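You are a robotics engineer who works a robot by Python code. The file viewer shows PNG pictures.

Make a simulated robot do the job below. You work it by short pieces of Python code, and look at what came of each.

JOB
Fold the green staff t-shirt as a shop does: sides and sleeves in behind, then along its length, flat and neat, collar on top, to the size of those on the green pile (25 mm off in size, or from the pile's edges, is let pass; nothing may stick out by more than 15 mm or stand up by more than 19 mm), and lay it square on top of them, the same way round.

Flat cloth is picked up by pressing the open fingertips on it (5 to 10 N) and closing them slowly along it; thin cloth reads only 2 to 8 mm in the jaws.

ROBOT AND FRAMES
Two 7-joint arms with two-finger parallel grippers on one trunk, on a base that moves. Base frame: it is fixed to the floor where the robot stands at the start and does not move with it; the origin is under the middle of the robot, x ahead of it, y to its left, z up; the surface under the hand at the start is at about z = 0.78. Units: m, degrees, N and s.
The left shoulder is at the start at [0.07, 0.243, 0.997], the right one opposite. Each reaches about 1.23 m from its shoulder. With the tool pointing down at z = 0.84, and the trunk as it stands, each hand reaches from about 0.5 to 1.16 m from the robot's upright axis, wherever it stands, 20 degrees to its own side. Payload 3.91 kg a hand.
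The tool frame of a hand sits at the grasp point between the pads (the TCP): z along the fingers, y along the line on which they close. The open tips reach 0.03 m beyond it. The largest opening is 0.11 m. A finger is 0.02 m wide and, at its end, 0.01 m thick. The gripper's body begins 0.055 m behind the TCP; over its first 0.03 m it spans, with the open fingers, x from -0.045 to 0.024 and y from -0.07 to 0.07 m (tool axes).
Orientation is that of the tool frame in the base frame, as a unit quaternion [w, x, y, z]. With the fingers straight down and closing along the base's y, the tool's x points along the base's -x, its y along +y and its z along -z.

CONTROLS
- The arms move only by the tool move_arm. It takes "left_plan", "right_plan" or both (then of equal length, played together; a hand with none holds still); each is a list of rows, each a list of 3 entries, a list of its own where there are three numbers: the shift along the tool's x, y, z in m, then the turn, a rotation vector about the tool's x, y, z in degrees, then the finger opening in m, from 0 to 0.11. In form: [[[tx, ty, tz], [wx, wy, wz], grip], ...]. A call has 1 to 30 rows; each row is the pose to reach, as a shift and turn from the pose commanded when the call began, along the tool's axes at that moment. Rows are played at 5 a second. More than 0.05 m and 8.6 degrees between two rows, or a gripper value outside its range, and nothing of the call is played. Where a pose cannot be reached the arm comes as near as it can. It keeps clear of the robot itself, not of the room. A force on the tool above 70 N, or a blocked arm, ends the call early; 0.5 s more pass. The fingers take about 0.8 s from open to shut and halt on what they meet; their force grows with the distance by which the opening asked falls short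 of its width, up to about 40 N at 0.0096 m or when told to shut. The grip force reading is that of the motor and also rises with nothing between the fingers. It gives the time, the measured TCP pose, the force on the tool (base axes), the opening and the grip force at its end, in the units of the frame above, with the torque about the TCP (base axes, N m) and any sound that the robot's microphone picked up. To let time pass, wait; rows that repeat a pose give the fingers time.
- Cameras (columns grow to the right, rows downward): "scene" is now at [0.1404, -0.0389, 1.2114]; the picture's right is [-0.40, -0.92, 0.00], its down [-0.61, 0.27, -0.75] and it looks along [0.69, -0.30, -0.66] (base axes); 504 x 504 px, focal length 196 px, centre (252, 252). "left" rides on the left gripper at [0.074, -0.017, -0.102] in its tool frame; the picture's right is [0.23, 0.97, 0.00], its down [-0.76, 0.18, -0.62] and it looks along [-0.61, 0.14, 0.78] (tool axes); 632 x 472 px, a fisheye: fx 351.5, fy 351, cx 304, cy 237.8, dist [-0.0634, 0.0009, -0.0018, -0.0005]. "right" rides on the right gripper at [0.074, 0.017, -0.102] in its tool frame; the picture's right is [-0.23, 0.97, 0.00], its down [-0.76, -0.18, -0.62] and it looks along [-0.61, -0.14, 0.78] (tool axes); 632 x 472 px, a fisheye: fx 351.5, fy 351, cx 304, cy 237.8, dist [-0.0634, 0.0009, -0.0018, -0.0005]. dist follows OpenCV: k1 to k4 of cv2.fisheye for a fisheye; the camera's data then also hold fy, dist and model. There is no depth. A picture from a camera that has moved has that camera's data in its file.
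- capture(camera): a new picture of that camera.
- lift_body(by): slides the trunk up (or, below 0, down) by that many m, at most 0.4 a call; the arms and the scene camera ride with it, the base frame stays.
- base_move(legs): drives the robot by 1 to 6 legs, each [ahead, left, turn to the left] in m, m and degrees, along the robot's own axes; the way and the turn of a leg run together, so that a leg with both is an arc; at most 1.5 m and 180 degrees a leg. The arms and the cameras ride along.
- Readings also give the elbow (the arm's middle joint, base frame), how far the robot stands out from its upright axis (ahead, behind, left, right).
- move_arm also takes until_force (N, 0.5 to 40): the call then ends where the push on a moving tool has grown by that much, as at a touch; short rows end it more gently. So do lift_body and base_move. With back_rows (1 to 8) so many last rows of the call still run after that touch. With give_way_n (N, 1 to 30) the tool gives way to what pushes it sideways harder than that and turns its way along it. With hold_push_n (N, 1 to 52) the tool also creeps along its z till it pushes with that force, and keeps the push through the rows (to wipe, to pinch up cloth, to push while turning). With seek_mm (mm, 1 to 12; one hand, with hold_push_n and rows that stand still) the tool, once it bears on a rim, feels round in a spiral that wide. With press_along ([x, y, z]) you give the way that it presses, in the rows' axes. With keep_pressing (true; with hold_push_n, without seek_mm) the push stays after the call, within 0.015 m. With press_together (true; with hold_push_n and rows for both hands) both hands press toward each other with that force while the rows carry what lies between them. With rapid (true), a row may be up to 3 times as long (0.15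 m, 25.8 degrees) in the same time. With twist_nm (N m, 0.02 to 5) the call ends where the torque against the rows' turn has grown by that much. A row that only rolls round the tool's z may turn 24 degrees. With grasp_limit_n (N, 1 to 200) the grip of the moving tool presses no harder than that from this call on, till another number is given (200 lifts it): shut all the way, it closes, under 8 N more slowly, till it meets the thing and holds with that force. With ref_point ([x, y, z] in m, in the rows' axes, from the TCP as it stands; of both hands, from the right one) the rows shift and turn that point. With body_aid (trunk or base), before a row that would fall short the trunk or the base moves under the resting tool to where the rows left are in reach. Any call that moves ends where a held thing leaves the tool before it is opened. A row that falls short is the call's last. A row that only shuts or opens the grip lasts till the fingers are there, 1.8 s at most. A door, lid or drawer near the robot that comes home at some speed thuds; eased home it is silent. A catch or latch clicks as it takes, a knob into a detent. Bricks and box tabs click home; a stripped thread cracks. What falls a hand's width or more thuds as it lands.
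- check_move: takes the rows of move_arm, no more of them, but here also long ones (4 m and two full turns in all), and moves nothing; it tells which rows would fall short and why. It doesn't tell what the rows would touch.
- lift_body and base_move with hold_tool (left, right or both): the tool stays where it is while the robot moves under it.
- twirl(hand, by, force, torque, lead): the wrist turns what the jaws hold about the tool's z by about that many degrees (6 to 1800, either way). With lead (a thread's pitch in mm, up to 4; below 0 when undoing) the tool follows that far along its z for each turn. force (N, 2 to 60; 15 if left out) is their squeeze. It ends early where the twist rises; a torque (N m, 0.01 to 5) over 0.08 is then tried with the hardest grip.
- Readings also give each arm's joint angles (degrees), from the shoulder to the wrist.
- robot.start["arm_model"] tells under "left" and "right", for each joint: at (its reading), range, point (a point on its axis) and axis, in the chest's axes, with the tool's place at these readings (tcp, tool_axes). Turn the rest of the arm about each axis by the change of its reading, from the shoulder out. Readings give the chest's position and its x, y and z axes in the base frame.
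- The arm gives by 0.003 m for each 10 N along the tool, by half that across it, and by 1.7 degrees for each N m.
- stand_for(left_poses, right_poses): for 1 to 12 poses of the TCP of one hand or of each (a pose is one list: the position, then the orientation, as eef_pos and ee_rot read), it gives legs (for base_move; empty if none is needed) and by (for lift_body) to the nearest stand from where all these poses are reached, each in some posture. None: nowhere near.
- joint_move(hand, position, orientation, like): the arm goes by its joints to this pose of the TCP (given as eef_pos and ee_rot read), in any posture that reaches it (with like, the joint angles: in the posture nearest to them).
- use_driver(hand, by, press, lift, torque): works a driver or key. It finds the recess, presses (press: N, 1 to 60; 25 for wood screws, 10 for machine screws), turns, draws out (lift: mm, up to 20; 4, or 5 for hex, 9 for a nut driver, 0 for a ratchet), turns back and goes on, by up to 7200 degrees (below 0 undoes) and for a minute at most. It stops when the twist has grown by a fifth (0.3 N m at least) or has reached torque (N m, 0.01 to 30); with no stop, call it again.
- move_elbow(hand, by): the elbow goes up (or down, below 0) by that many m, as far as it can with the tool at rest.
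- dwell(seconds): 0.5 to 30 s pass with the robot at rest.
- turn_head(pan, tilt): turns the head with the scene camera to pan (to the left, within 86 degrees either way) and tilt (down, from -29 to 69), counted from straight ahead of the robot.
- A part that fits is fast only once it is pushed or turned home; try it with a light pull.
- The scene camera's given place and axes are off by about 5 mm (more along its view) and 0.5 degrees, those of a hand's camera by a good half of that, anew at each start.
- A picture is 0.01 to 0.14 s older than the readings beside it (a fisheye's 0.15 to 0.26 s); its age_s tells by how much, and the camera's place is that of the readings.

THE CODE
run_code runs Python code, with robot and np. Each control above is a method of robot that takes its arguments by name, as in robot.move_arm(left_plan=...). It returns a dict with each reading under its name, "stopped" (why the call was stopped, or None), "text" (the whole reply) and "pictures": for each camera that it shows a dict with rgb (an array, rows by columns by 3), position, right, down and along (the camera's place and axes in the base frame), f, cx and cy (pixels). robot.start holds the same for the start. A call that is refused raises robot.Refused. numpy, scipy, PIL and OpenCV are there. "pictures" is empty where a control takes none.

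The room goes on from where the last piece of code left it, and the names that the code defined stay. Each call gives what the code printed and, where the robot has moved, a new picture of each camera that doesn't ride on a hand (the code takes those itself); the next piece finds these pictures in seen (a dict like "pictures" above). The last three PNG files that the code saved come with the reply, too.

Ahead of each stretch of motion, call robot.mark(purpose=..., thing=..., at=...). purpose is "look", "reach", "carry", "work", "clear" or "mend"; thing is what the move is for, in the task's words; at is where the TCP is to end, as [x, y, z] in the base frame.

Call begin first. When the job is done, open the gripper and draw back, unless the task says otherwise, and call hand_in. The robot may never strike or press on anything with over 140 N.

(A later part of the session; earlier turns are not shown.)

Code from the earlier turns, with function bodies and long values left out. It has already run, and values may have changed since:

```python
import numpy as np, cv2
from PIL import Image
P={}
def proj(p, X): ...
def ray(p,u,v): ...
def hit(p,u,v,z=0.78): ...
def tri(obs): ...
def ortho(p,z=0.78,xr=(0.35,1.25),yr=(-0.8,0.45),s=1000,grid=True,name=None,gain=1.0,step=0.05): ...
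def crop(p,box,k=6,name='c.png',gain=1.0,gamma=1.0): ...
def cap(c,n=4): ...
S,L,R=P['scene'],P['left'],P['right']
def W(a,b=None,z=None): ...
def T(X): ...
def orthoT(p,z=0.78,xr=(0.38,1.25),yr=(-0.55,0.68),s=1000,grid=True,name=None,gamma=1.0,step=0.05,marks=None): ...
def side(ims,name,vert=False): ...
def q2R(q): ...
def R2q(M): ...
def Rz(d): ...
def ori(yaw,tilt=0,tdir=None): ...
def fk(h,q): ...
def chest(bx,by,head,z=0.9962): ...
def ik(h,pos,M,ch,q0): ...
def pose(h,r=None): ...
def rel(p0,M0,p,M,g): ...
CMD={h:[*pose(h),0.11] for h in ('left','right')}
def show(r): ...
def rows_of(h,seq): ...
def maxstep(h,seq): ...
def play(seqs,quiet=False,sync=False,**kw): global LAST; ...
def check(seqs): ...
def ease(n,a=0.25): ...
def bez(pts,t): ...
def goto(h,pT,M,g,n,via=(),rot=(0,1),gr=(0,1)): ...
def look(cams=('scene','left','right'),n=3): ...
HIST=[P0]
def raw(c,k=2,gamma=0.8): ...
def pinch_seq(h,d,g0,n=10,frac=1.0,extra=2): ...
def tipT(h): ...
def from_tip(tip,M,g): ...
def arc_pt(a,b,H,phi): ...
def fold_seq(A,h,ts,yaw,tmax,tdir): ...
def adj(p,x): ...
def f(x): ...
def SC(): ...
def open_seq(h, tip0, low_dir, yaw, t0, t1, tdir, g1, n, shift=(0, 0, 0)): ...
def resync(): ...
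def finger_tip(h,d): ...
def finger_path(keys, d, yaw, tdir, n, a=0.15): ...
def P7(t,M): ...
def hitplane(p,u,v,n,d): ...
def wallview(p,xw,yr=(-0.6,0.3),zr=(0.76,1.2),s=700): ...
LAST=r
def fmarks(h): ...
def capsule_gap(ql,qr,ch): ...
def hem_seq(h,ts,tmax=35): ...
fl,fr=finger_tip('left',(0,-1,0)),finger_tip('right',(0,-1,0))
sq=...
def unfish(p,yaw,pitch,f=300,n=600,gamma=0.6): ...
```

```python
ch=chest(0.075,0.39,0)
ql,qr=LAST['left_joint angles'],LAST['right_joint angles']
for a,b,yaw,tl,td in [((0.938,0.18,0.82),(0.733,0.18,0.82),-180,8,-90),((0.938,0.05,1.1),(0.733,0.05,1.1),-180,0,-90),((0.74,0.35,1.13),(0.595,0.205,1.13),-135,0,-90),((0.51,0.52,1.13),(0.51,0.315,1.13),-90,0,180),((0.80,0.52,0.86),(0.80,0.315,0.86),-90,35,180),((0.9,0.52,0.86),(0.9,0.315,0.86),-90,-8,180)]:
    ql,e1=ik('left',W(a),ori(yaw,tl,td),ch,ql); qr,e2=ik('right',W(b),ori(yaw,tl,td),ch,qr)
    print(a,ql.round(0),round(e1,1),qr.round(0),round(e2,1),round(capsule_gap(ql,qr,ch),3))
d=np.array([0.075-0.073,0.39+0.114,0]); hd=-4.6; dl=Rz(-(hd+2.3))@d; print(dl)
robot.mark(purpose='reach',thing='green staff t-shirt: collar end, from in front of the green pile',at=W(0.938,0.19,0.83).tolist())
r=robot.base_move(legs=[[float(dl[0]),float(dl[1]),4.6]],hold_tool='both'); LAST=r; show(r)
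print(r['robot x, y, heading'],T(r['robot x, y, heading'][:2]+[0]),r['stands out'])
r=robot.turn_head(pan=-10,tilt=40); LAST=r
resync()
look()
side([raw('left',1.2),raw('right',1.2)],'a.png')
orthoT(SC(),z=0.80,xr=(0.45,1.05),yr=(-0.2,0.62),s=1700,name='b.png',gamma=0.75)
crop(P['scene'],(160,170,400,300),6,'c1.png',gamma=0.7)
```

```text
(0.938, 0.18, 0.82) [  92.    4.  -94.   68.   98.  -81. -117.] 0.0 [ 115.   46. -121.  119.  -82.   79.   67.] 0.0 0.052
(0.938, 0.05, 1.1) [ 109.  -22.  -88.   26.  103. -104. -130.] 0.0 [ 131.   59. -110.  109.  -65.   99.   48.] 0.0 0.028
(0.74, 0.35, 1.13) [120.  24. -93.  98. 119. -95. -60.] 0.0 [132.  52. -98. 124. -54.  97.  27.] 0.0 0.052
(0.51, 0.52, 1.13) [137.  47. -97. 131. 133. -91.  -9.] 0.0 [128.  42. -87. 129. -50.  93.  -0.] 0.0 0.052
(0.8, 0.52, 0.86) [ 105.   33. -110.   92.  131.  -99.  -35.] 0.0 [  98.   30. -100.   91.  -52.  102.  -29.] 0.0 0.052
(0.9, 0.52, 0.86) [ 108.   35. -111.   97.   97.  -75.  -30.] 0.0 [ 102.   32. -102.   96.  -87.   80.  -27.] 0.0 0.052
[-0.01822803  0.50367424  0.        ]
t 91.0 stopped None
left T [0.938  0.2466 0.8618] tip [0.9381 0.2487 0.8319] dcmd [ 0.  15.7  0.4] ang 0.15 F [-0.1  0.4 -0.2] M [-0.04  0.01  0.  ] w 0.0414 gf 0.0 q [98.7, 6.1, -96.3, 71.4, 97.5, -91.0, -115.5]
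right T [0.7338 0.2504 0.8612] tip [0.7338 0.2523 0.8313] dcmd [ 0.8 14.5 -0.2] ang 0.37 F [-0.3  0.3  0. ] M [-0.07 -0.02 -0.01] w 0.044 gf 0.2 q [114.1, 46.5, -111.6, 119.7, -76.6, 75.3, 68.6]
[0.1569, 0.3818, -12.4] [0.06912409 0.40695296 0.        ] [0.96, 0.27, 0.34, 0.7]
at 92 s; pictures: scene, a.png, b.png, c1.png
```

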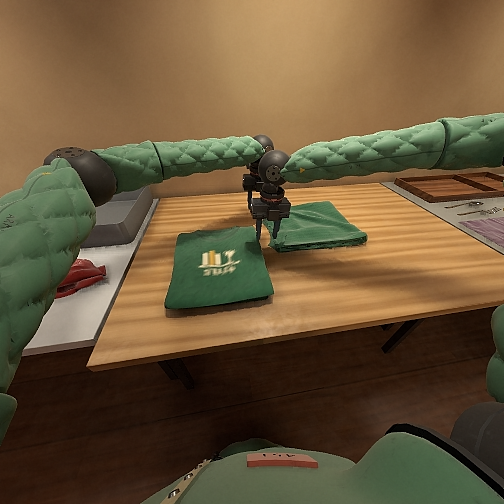

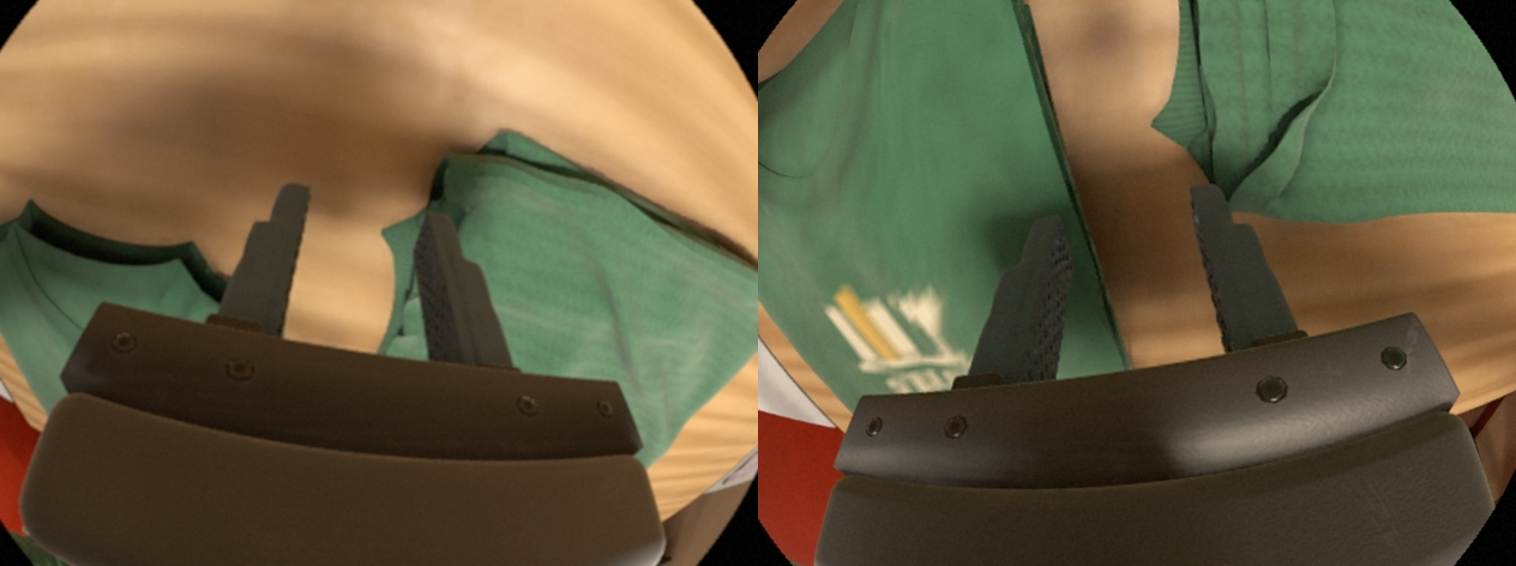

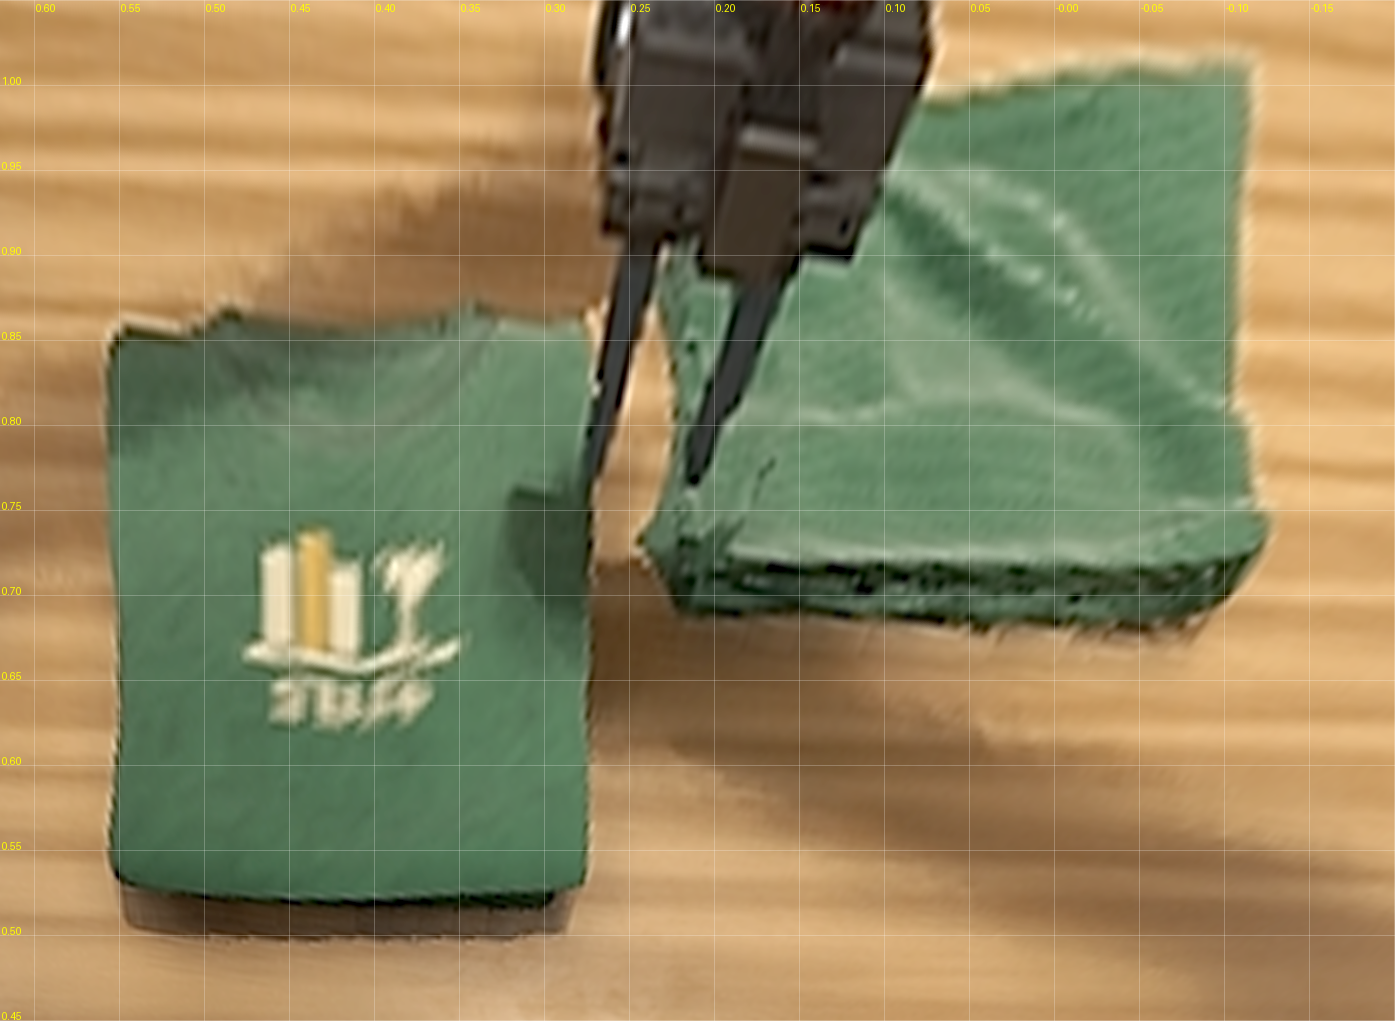

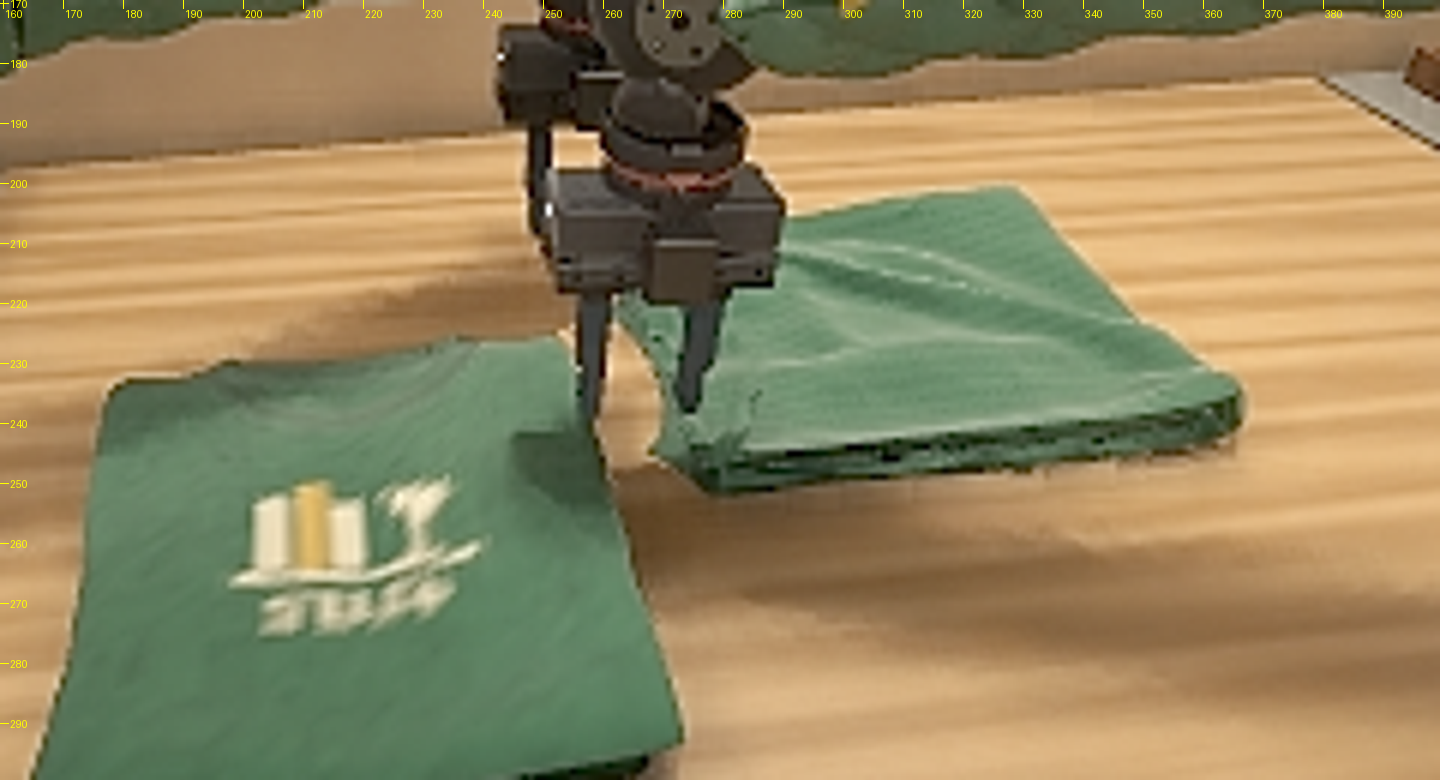

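```python
side([crop(P['right'],(300,0,520,210),4,'t.png',gamma=0.6),crop(P['left'],(290,90,460,300),4,'t.png',gamma=0.6)],'a.png')
side([orthoT(P['left'],z=0.795,xr=(0.80,1.02),yr=(0.06,0.30),s=3200,gamma=0.7,step=0.02),orthoT(P['right'],z=0.795,xr=(0.63,0.85),yr=(0.06,0.30),s=3200,gamma=0.7,step=0.02)],'b.png')
import os; os.remove('t.png')
```

```text
at 92 s; pictures: a.png, b.png
```

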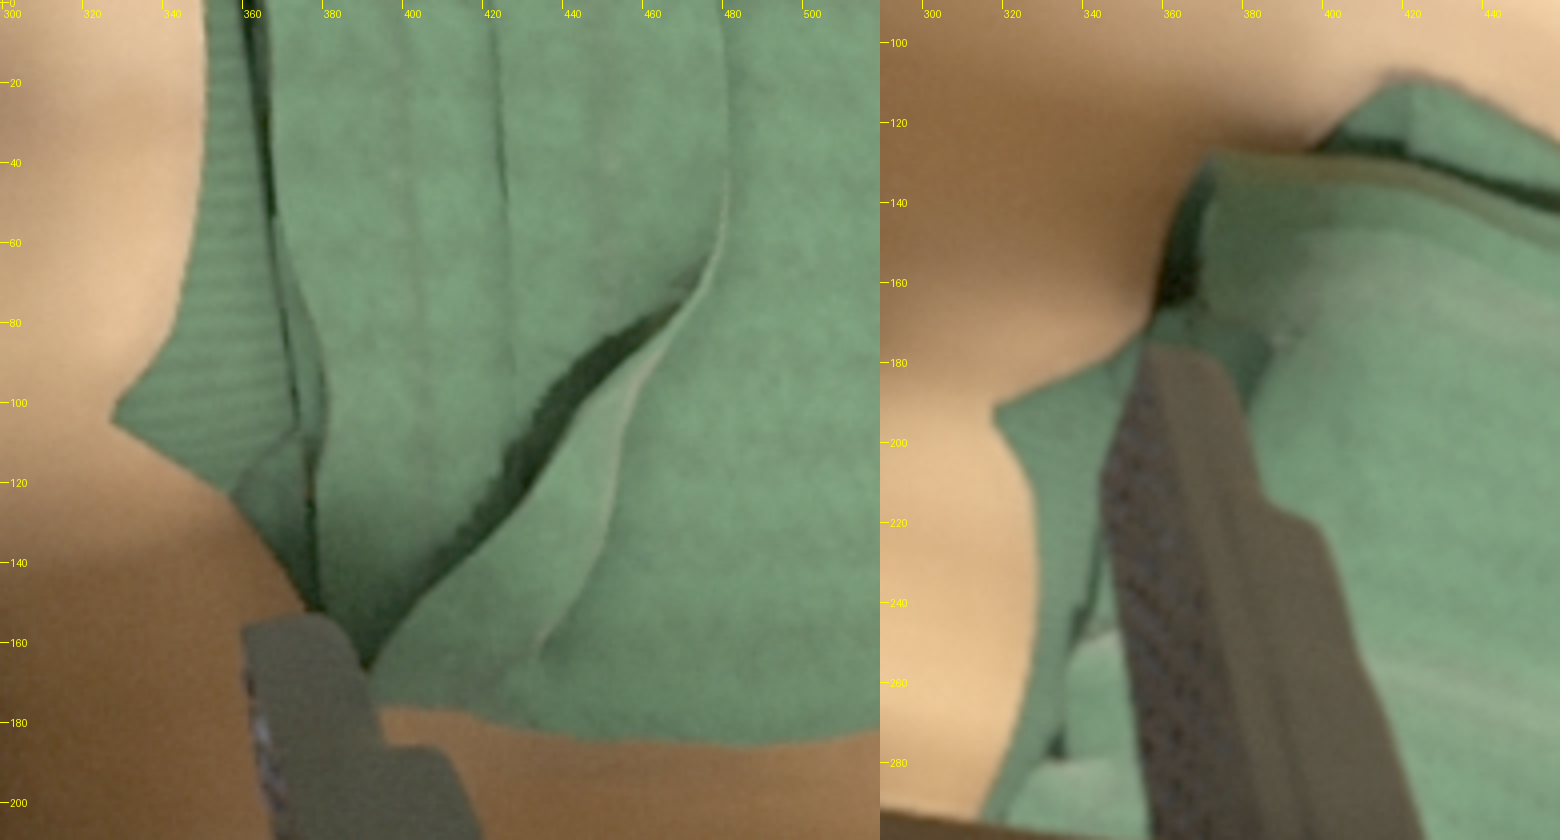

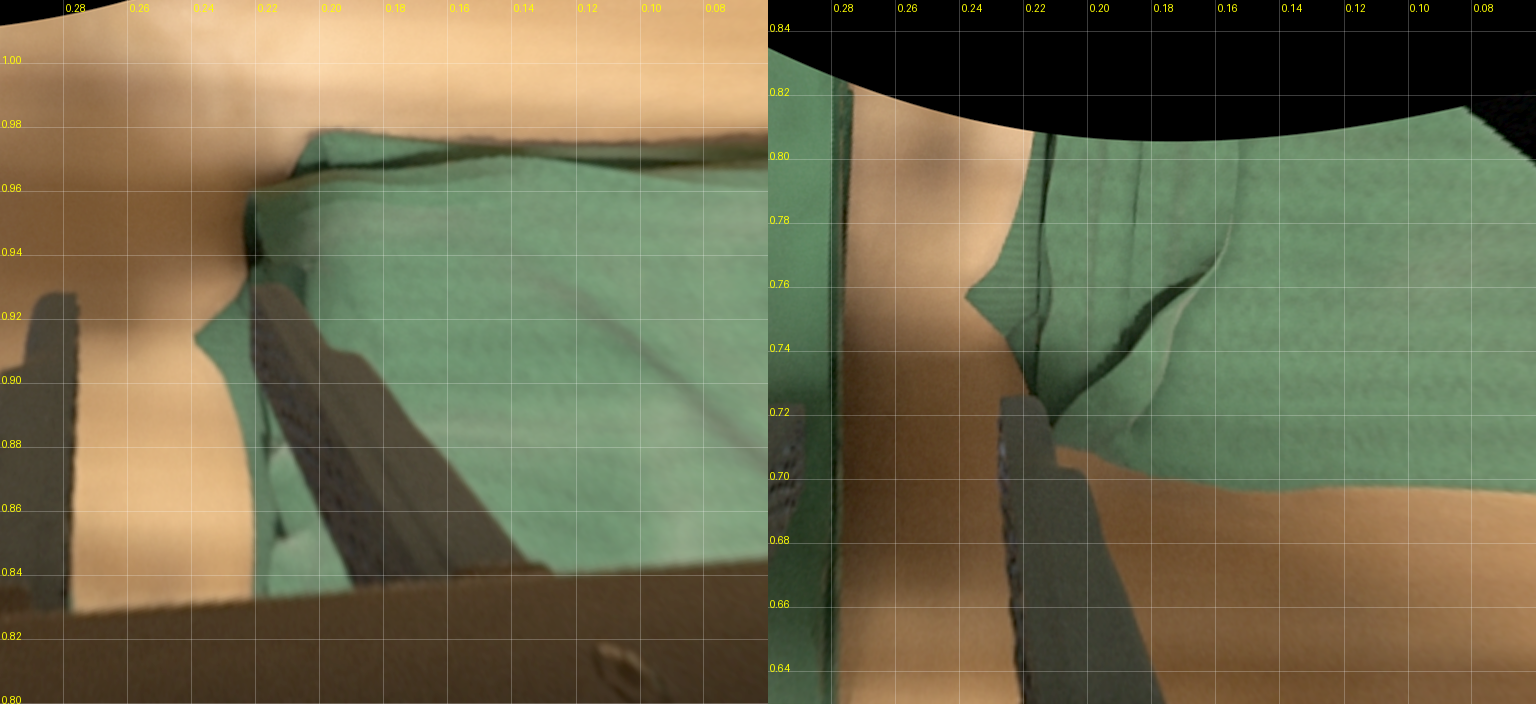

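```python
fr=finger_tip('right',(0,-1,0))
sq={'right':finger_path([(0,*fr,-4,.044),(0.3,0.757,0.145,0.828,-16,.05),(0.45,0.762,0.135,0.797,-22,.05),(0.68,0.775,0.175,0.7955,-22,.05),(0.88,0.785,0.213,0.7955,-22,.05),(1,0.775,0.215,0.822,-18,.05)],(0,-1,0),-180,-90,22),
    'left':goto('left',(0.952,0.222,0.852),ori(-180,-18,-90),0.05,22)}
check(sq)
robot.mark(purpose='work',thing='green staff t-shirt: brush the hem flat',at=sq['right'][-1][0].tolist())
r=play(sq)
look()
side([raw('left',1.2),raw('right',1.2)],'a.png')
side([orthoT(P['left'],z=0.795,xr=(0.80,1.02),yr=(0.06,0.30),s=3200,gamma=0.7,step=0.02),orthoT(P['right'],z=0.795,xr=(0.66,0.88),yr=(0.06,0.30),s=3200,gamma=0.7,step=0.02)],'b.png')
crop(P['scene'],(230,180,380,270),9,'c1.png',gamma=0.7)
```

```text
right max step [0.019 2.517] 22
left max step [0.002 0.774] 22
every row is in reach
t 97.7 stopped None
left T [0.9517 0.2242 0.8522] tip [0.9517 0.2335 0.8237] dcmd [-0.3  2.2  0.2] ang 0.16 F [-0.2  0.4 -0.1] M [-0.06 -0.02  0.  ] w 0.0503 gf 0.0 q [99.7, -2.2, -101.0, 61.5, 95.1, -100.2, -118.2]
right T [0.7753 0.2316 0.8585] tip [0.7752 0.2408 0.83  ] dcmd [0.3 2.1 0.2] ang 0.08 F [-0.  -0.3 -0.2] M [ 0.04 -0.   -0.01] w 0.0503 gf 0.0 q [110.0, 51.5, -108.9, 115.0, -71.4, 66.5, 58.6]
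at 98 s; pictures: scene, a.png, b.png, c1.png
```

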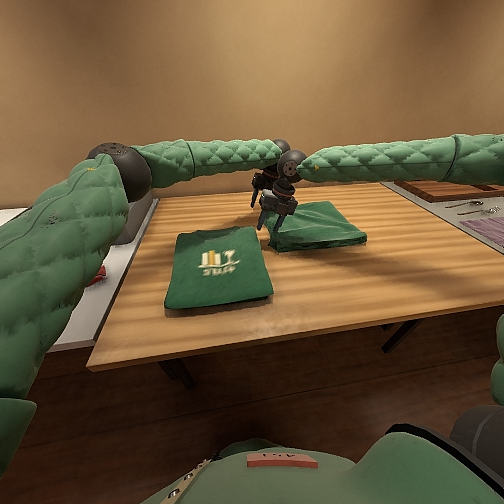

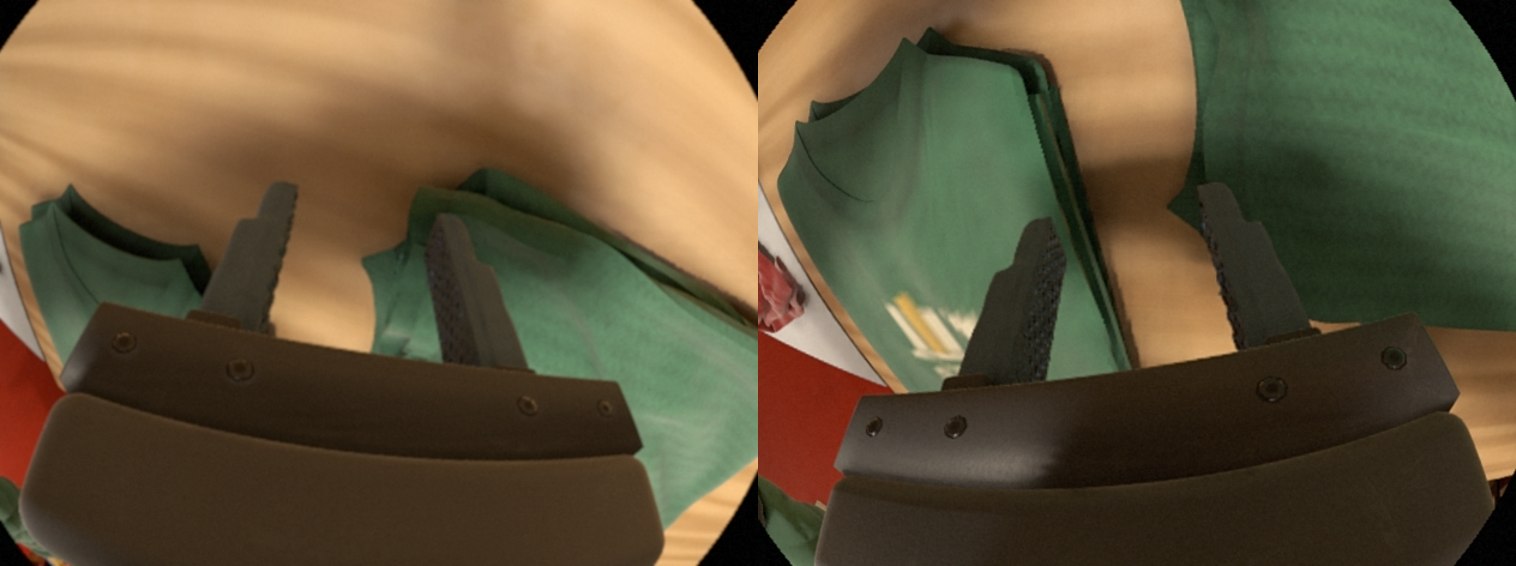

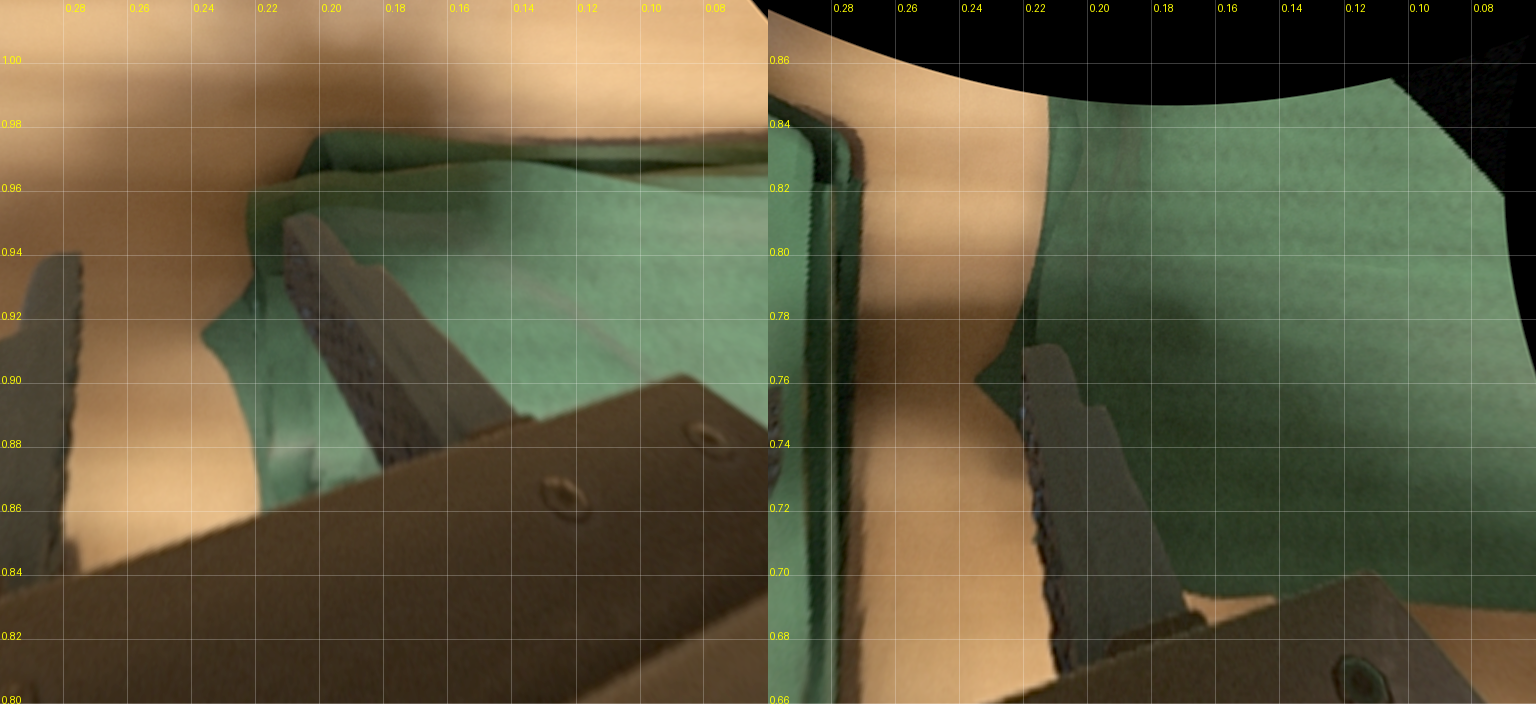

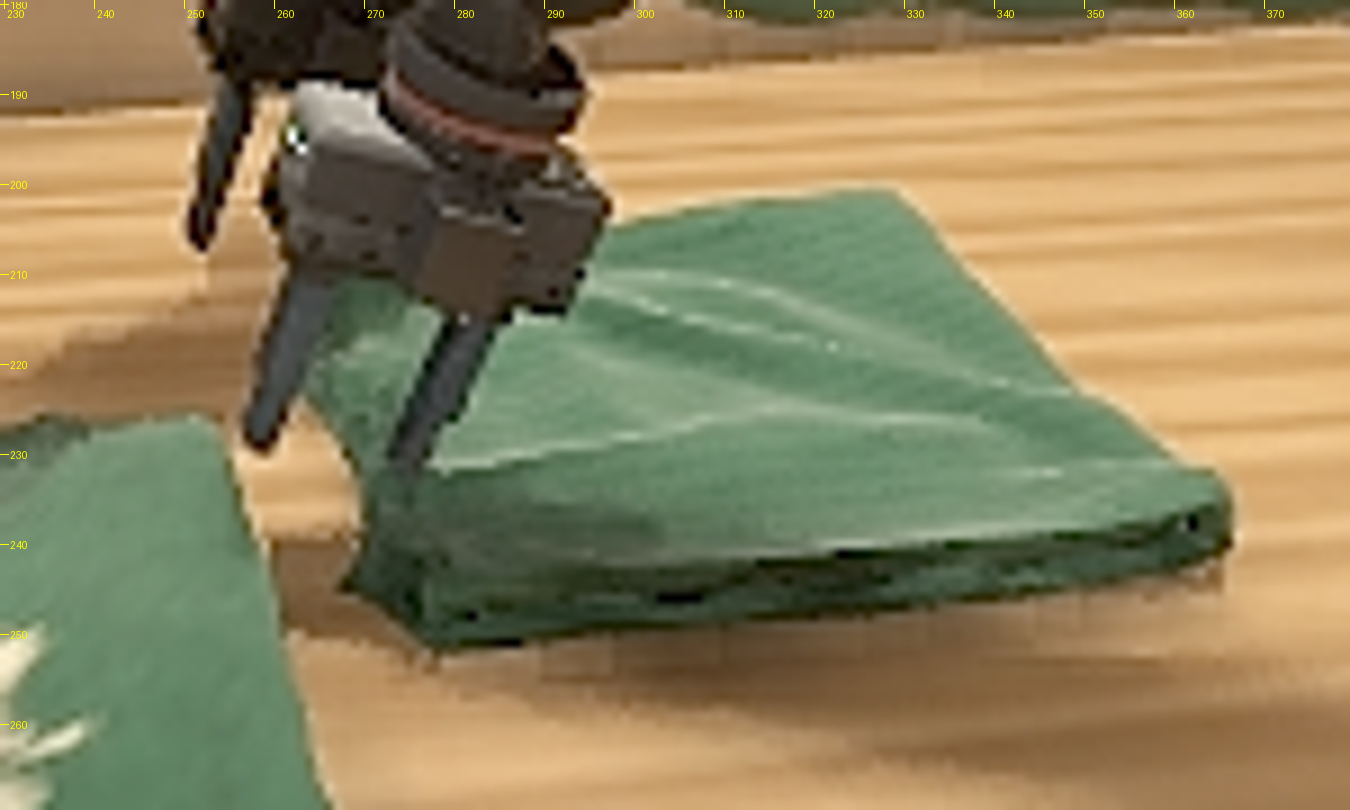

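```python
show(LAST)
look()
side([raw('left',1.2,0.6),raw('right',1.2,0.6)],'a.png')
orthoT(SC(),z=0.80,xr=(0.45,1.05),yr=(-0.2,0.62),s=1700,name='b.png',gamma=0.75)
side([orthoT(P['right'],z=zz,xr=(0.6,0.92),yr=(0.25,0.6),s=2000,gamma=0.7,step=0.02) for zz in (0.797,0.810)],'c.png')
```

```text
t 97.7 stopped None
left T [0.9517 0.2242 0.8522] tip [0.9517 0.2335 0.8237] dcmd [-0.3  2.2  0.2] ang 0.16 F [-0.2  0.4 -0.1] M [-0.06 -0.02  0.  ] w 0.0503 gf 0.0 q [99.7, -2.2, -101.0, 61.5, 95.1, -100.2, -118.2]
right T [0.7753 0.2316 0.8585] tip [0.7752 0.2408 0.83  ] dcmd [0.3 2.1 0.2] ang 0.08 F [-0.  -0.3 -0.2] M [ 0.04 -0.   -0.01] w 0.0503 gf 0.0 q [110.0, 51.5, -108.9, 115.0, -71.4, 66.5, 58.6]
at 98 s; pictures: a.png, b.png, c.png
```

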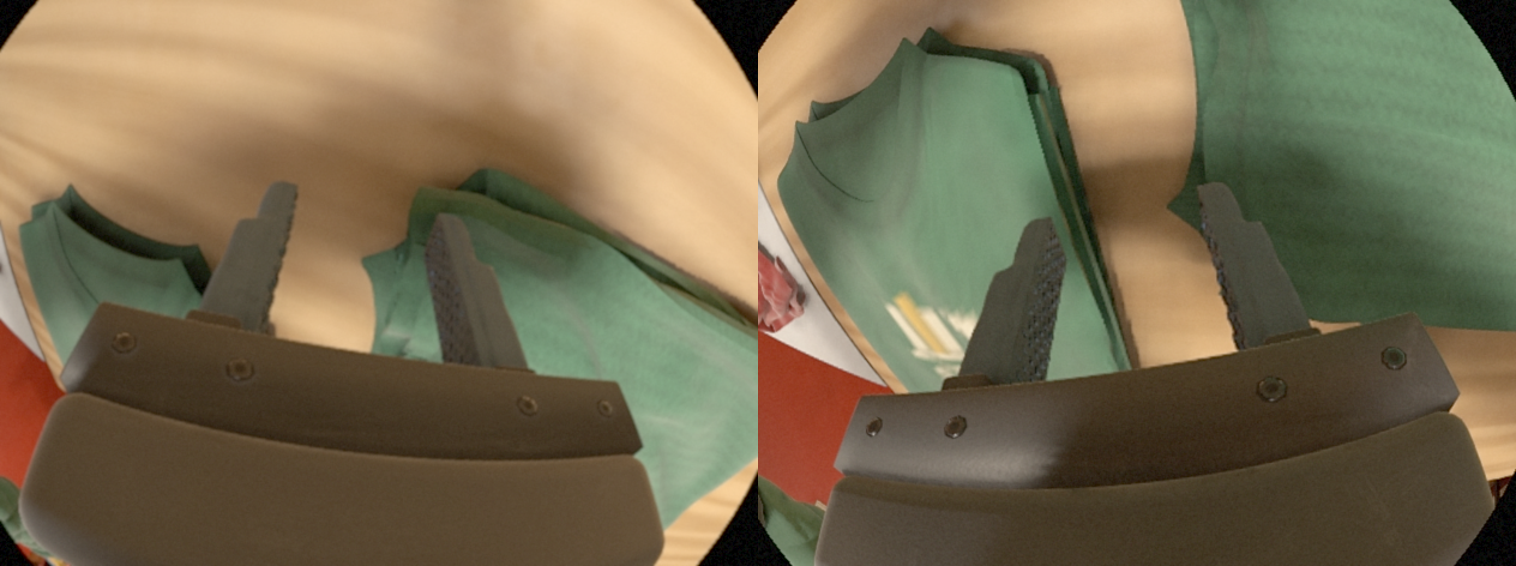

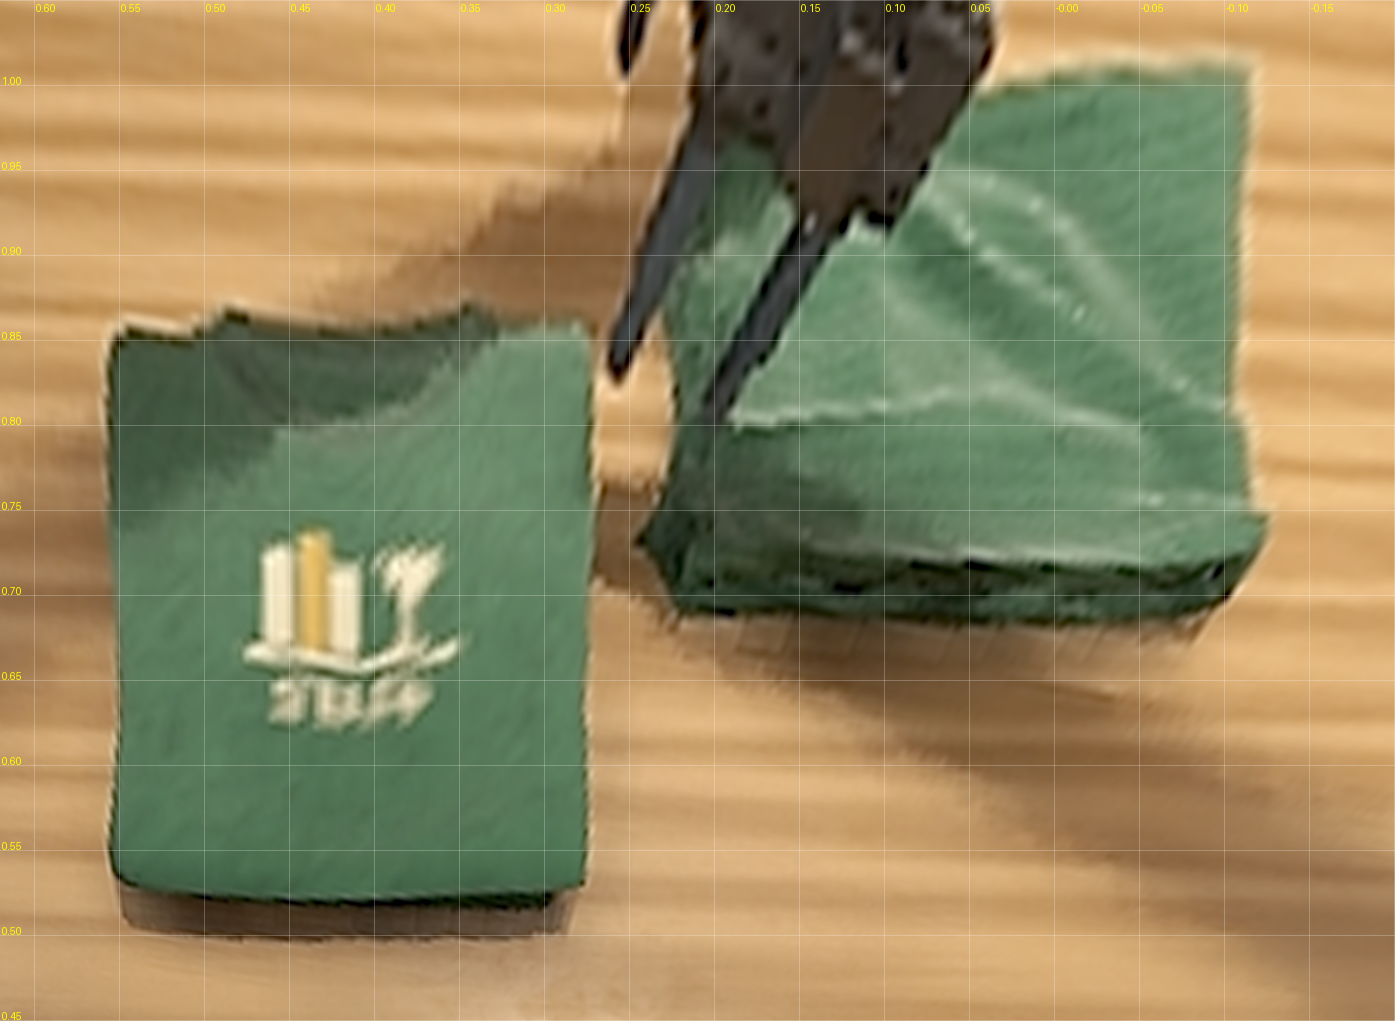

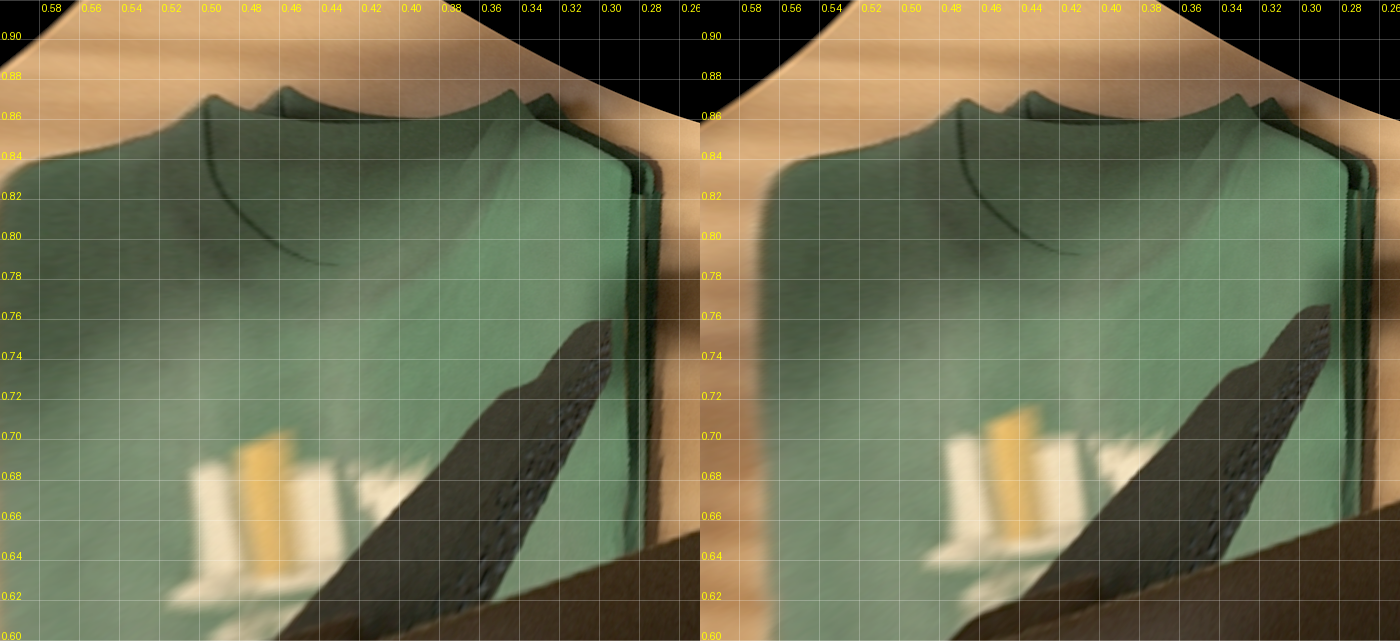

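```python
resync()
fl,fr=finger_tip('left',(0,-1,0)),finger_tip('right',(0,-1,0)); print(fl,fr)
sq={'left':finger_path([(0,*fl,-18,.05),(0.35,0.937,0.180,0.812,-11,.056),(0.6,0.936,0.175,0.793,-8,.056),(1,0.936,0.148,0.793,-8,.056)],(0,-1,0),-180,-90,14),
    'right':finger_path([(0,*fr,-18,.05),(0.35,0.736,0.180,0.814,-11,.056),(0.6,0.733,0.174,0.793,-8,.056),(1,0.733,0.152,0.793,-8,.056)],(0,-1,0),-180,-90,14)}
check(sq)
robot.mark(purpose='reach',thing='green staff t-shirt: collar end, easing the hem back behind the shoulders',at=sq['left'][-1][0].tolist())
r=play(sq)
look()
side([raw('left',1.2,0.6),raw('right',1.2,0.6)],'a.png')
side([orthoT(P['left'],z=0.79,xr=(0.80,1.02),yr=(0.06,0.30),s=3200,gamma=0.6,step=0.02),orthoT(P['right'],z=0.79,xr=(0.63,0.85),yr=(0.06,0.30),s=3200,gamma=0.6,step=0.02)],'b.png')
crop(P['scene'],(230,180,380,270),9,'c1.png',gamma=0.7)
```

```text
[0.95171844 0.20973771 0.81592994] [0.77524461 0.21705607 0.82225893]
left max step [0.009 1.681] 14
right max step [0.014 1.681] 14
every row is in reach
t 101.0 stopped None
left T [0.9359 0.1715 0.8267] tip [0.936  0.1757 0.797 ] dcmd [-0.1 -0.   0.1] ang 0.41 F [-0.2  0.8  0.5] M [-0.02  0.01  0.  ] w 0.0544 gf 0.0 q [96.9, -3.2, -98.2, 62.4, 96.0, -92.4, -115.8]
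right T [0.7325 0.1755 0.8265] tip [0.7326 0.1798 0.7968] dcmd [-0.5 -0.  -0.1] ang 0.19 F [-0.1  0.4  0.8] M [ 0.01 -0.01 -0.01] w 0.057 gf 0.1 q [112.3, 55.7, -113.8, 120.9, -78.6, 72.1, 61.4]
at 101 s; pictures: scene, a.png, b.png, c1.png
```

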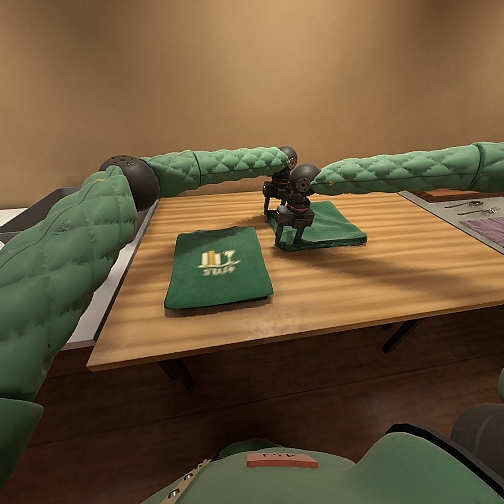

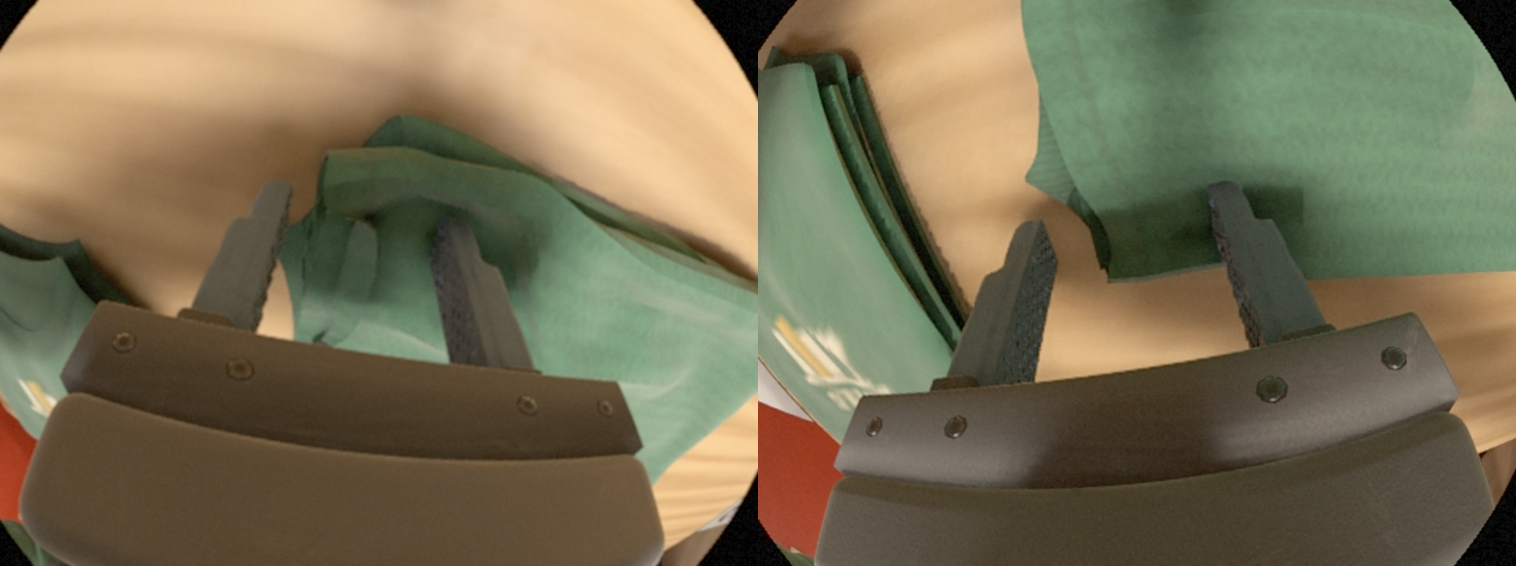

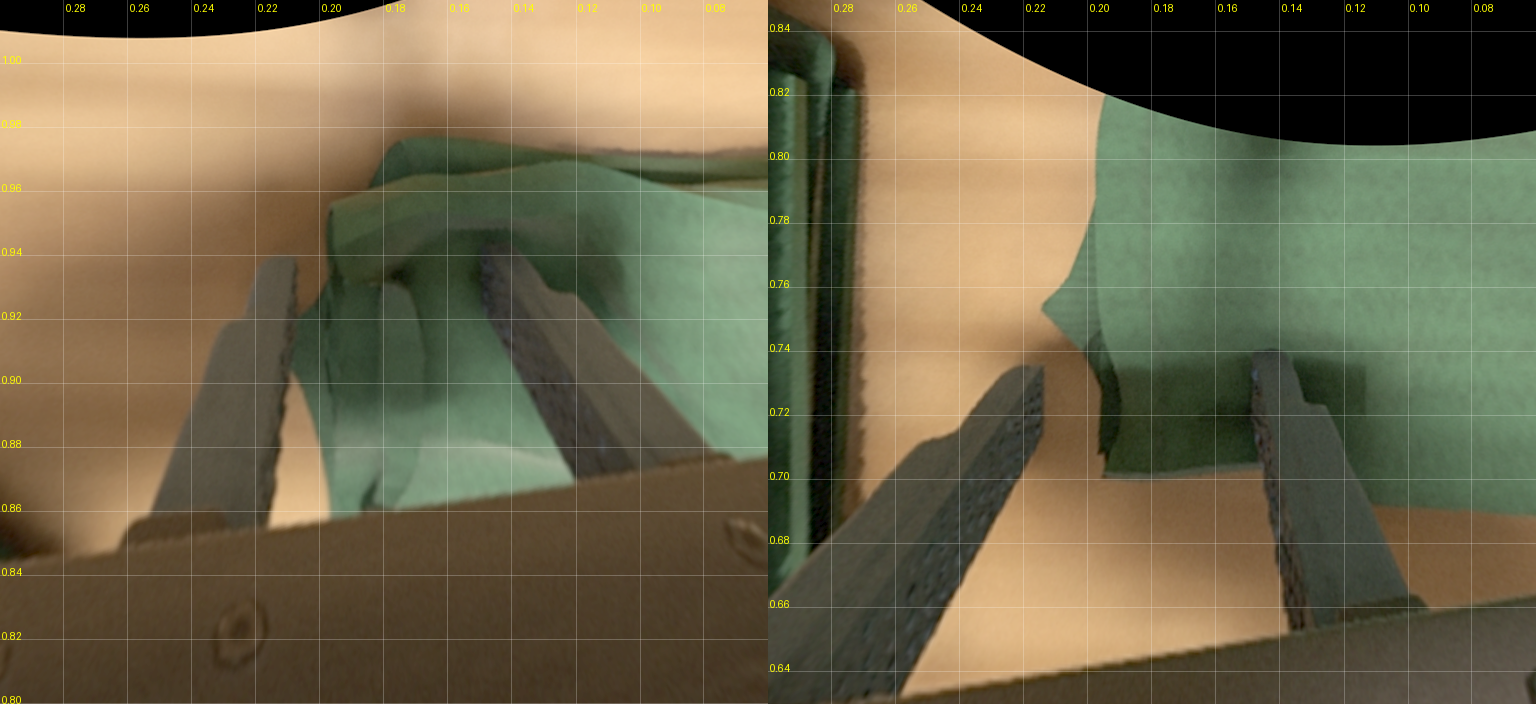

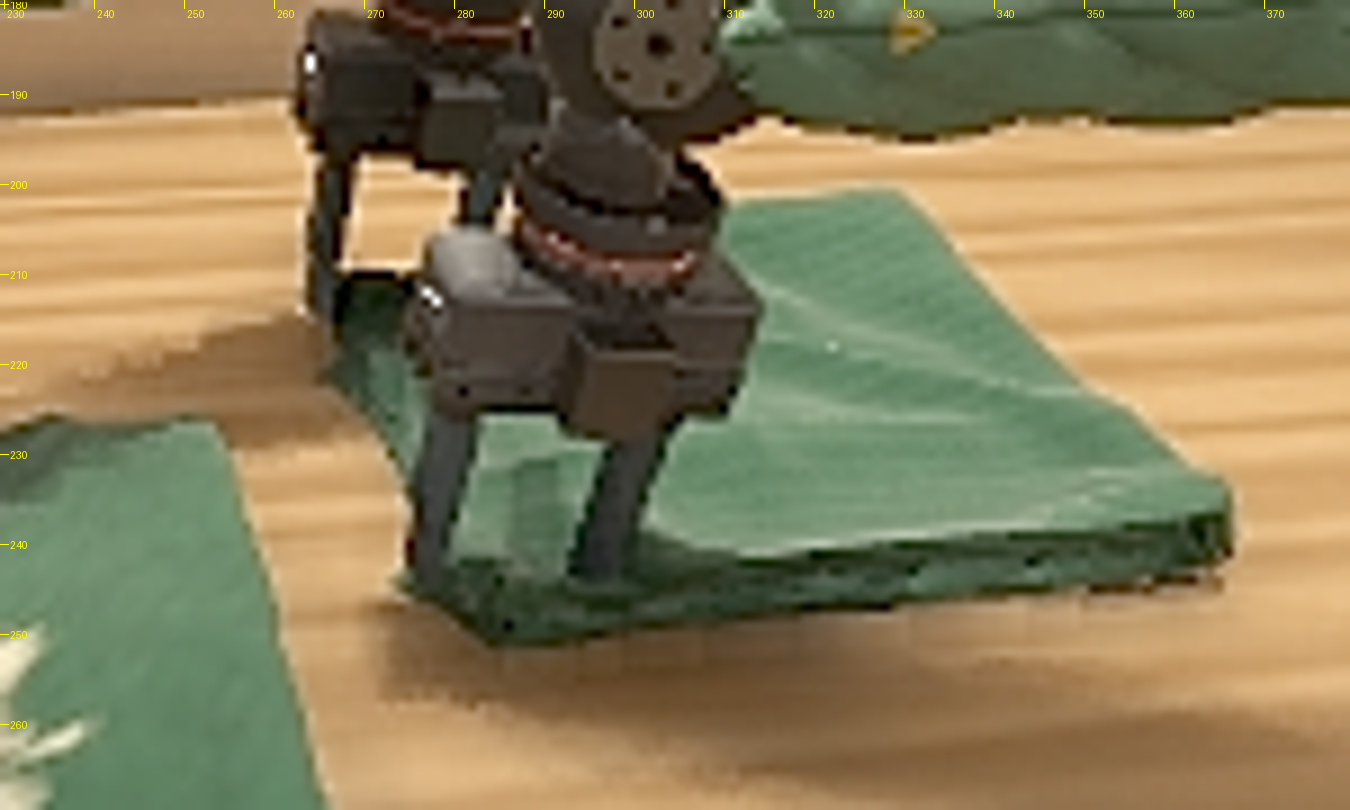

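```python
P['left']=cap('left',8)
crop(P['left'],(220,80,480,300),6,'a.png',gamma=0.6,gain=1.3)
crop(HIST[-3]['left'],(280,130,500,310),6,'b.png',gamma=0.6,gain=1.3)
orthoT(SC(),z=0.80,xr=(0.62,1.05),yr=(-0.2,0.3),s=2400,name='c.png',gamma=0.75)
```

```text
at 103 s; pictures: a.png, b.png, c.png
```

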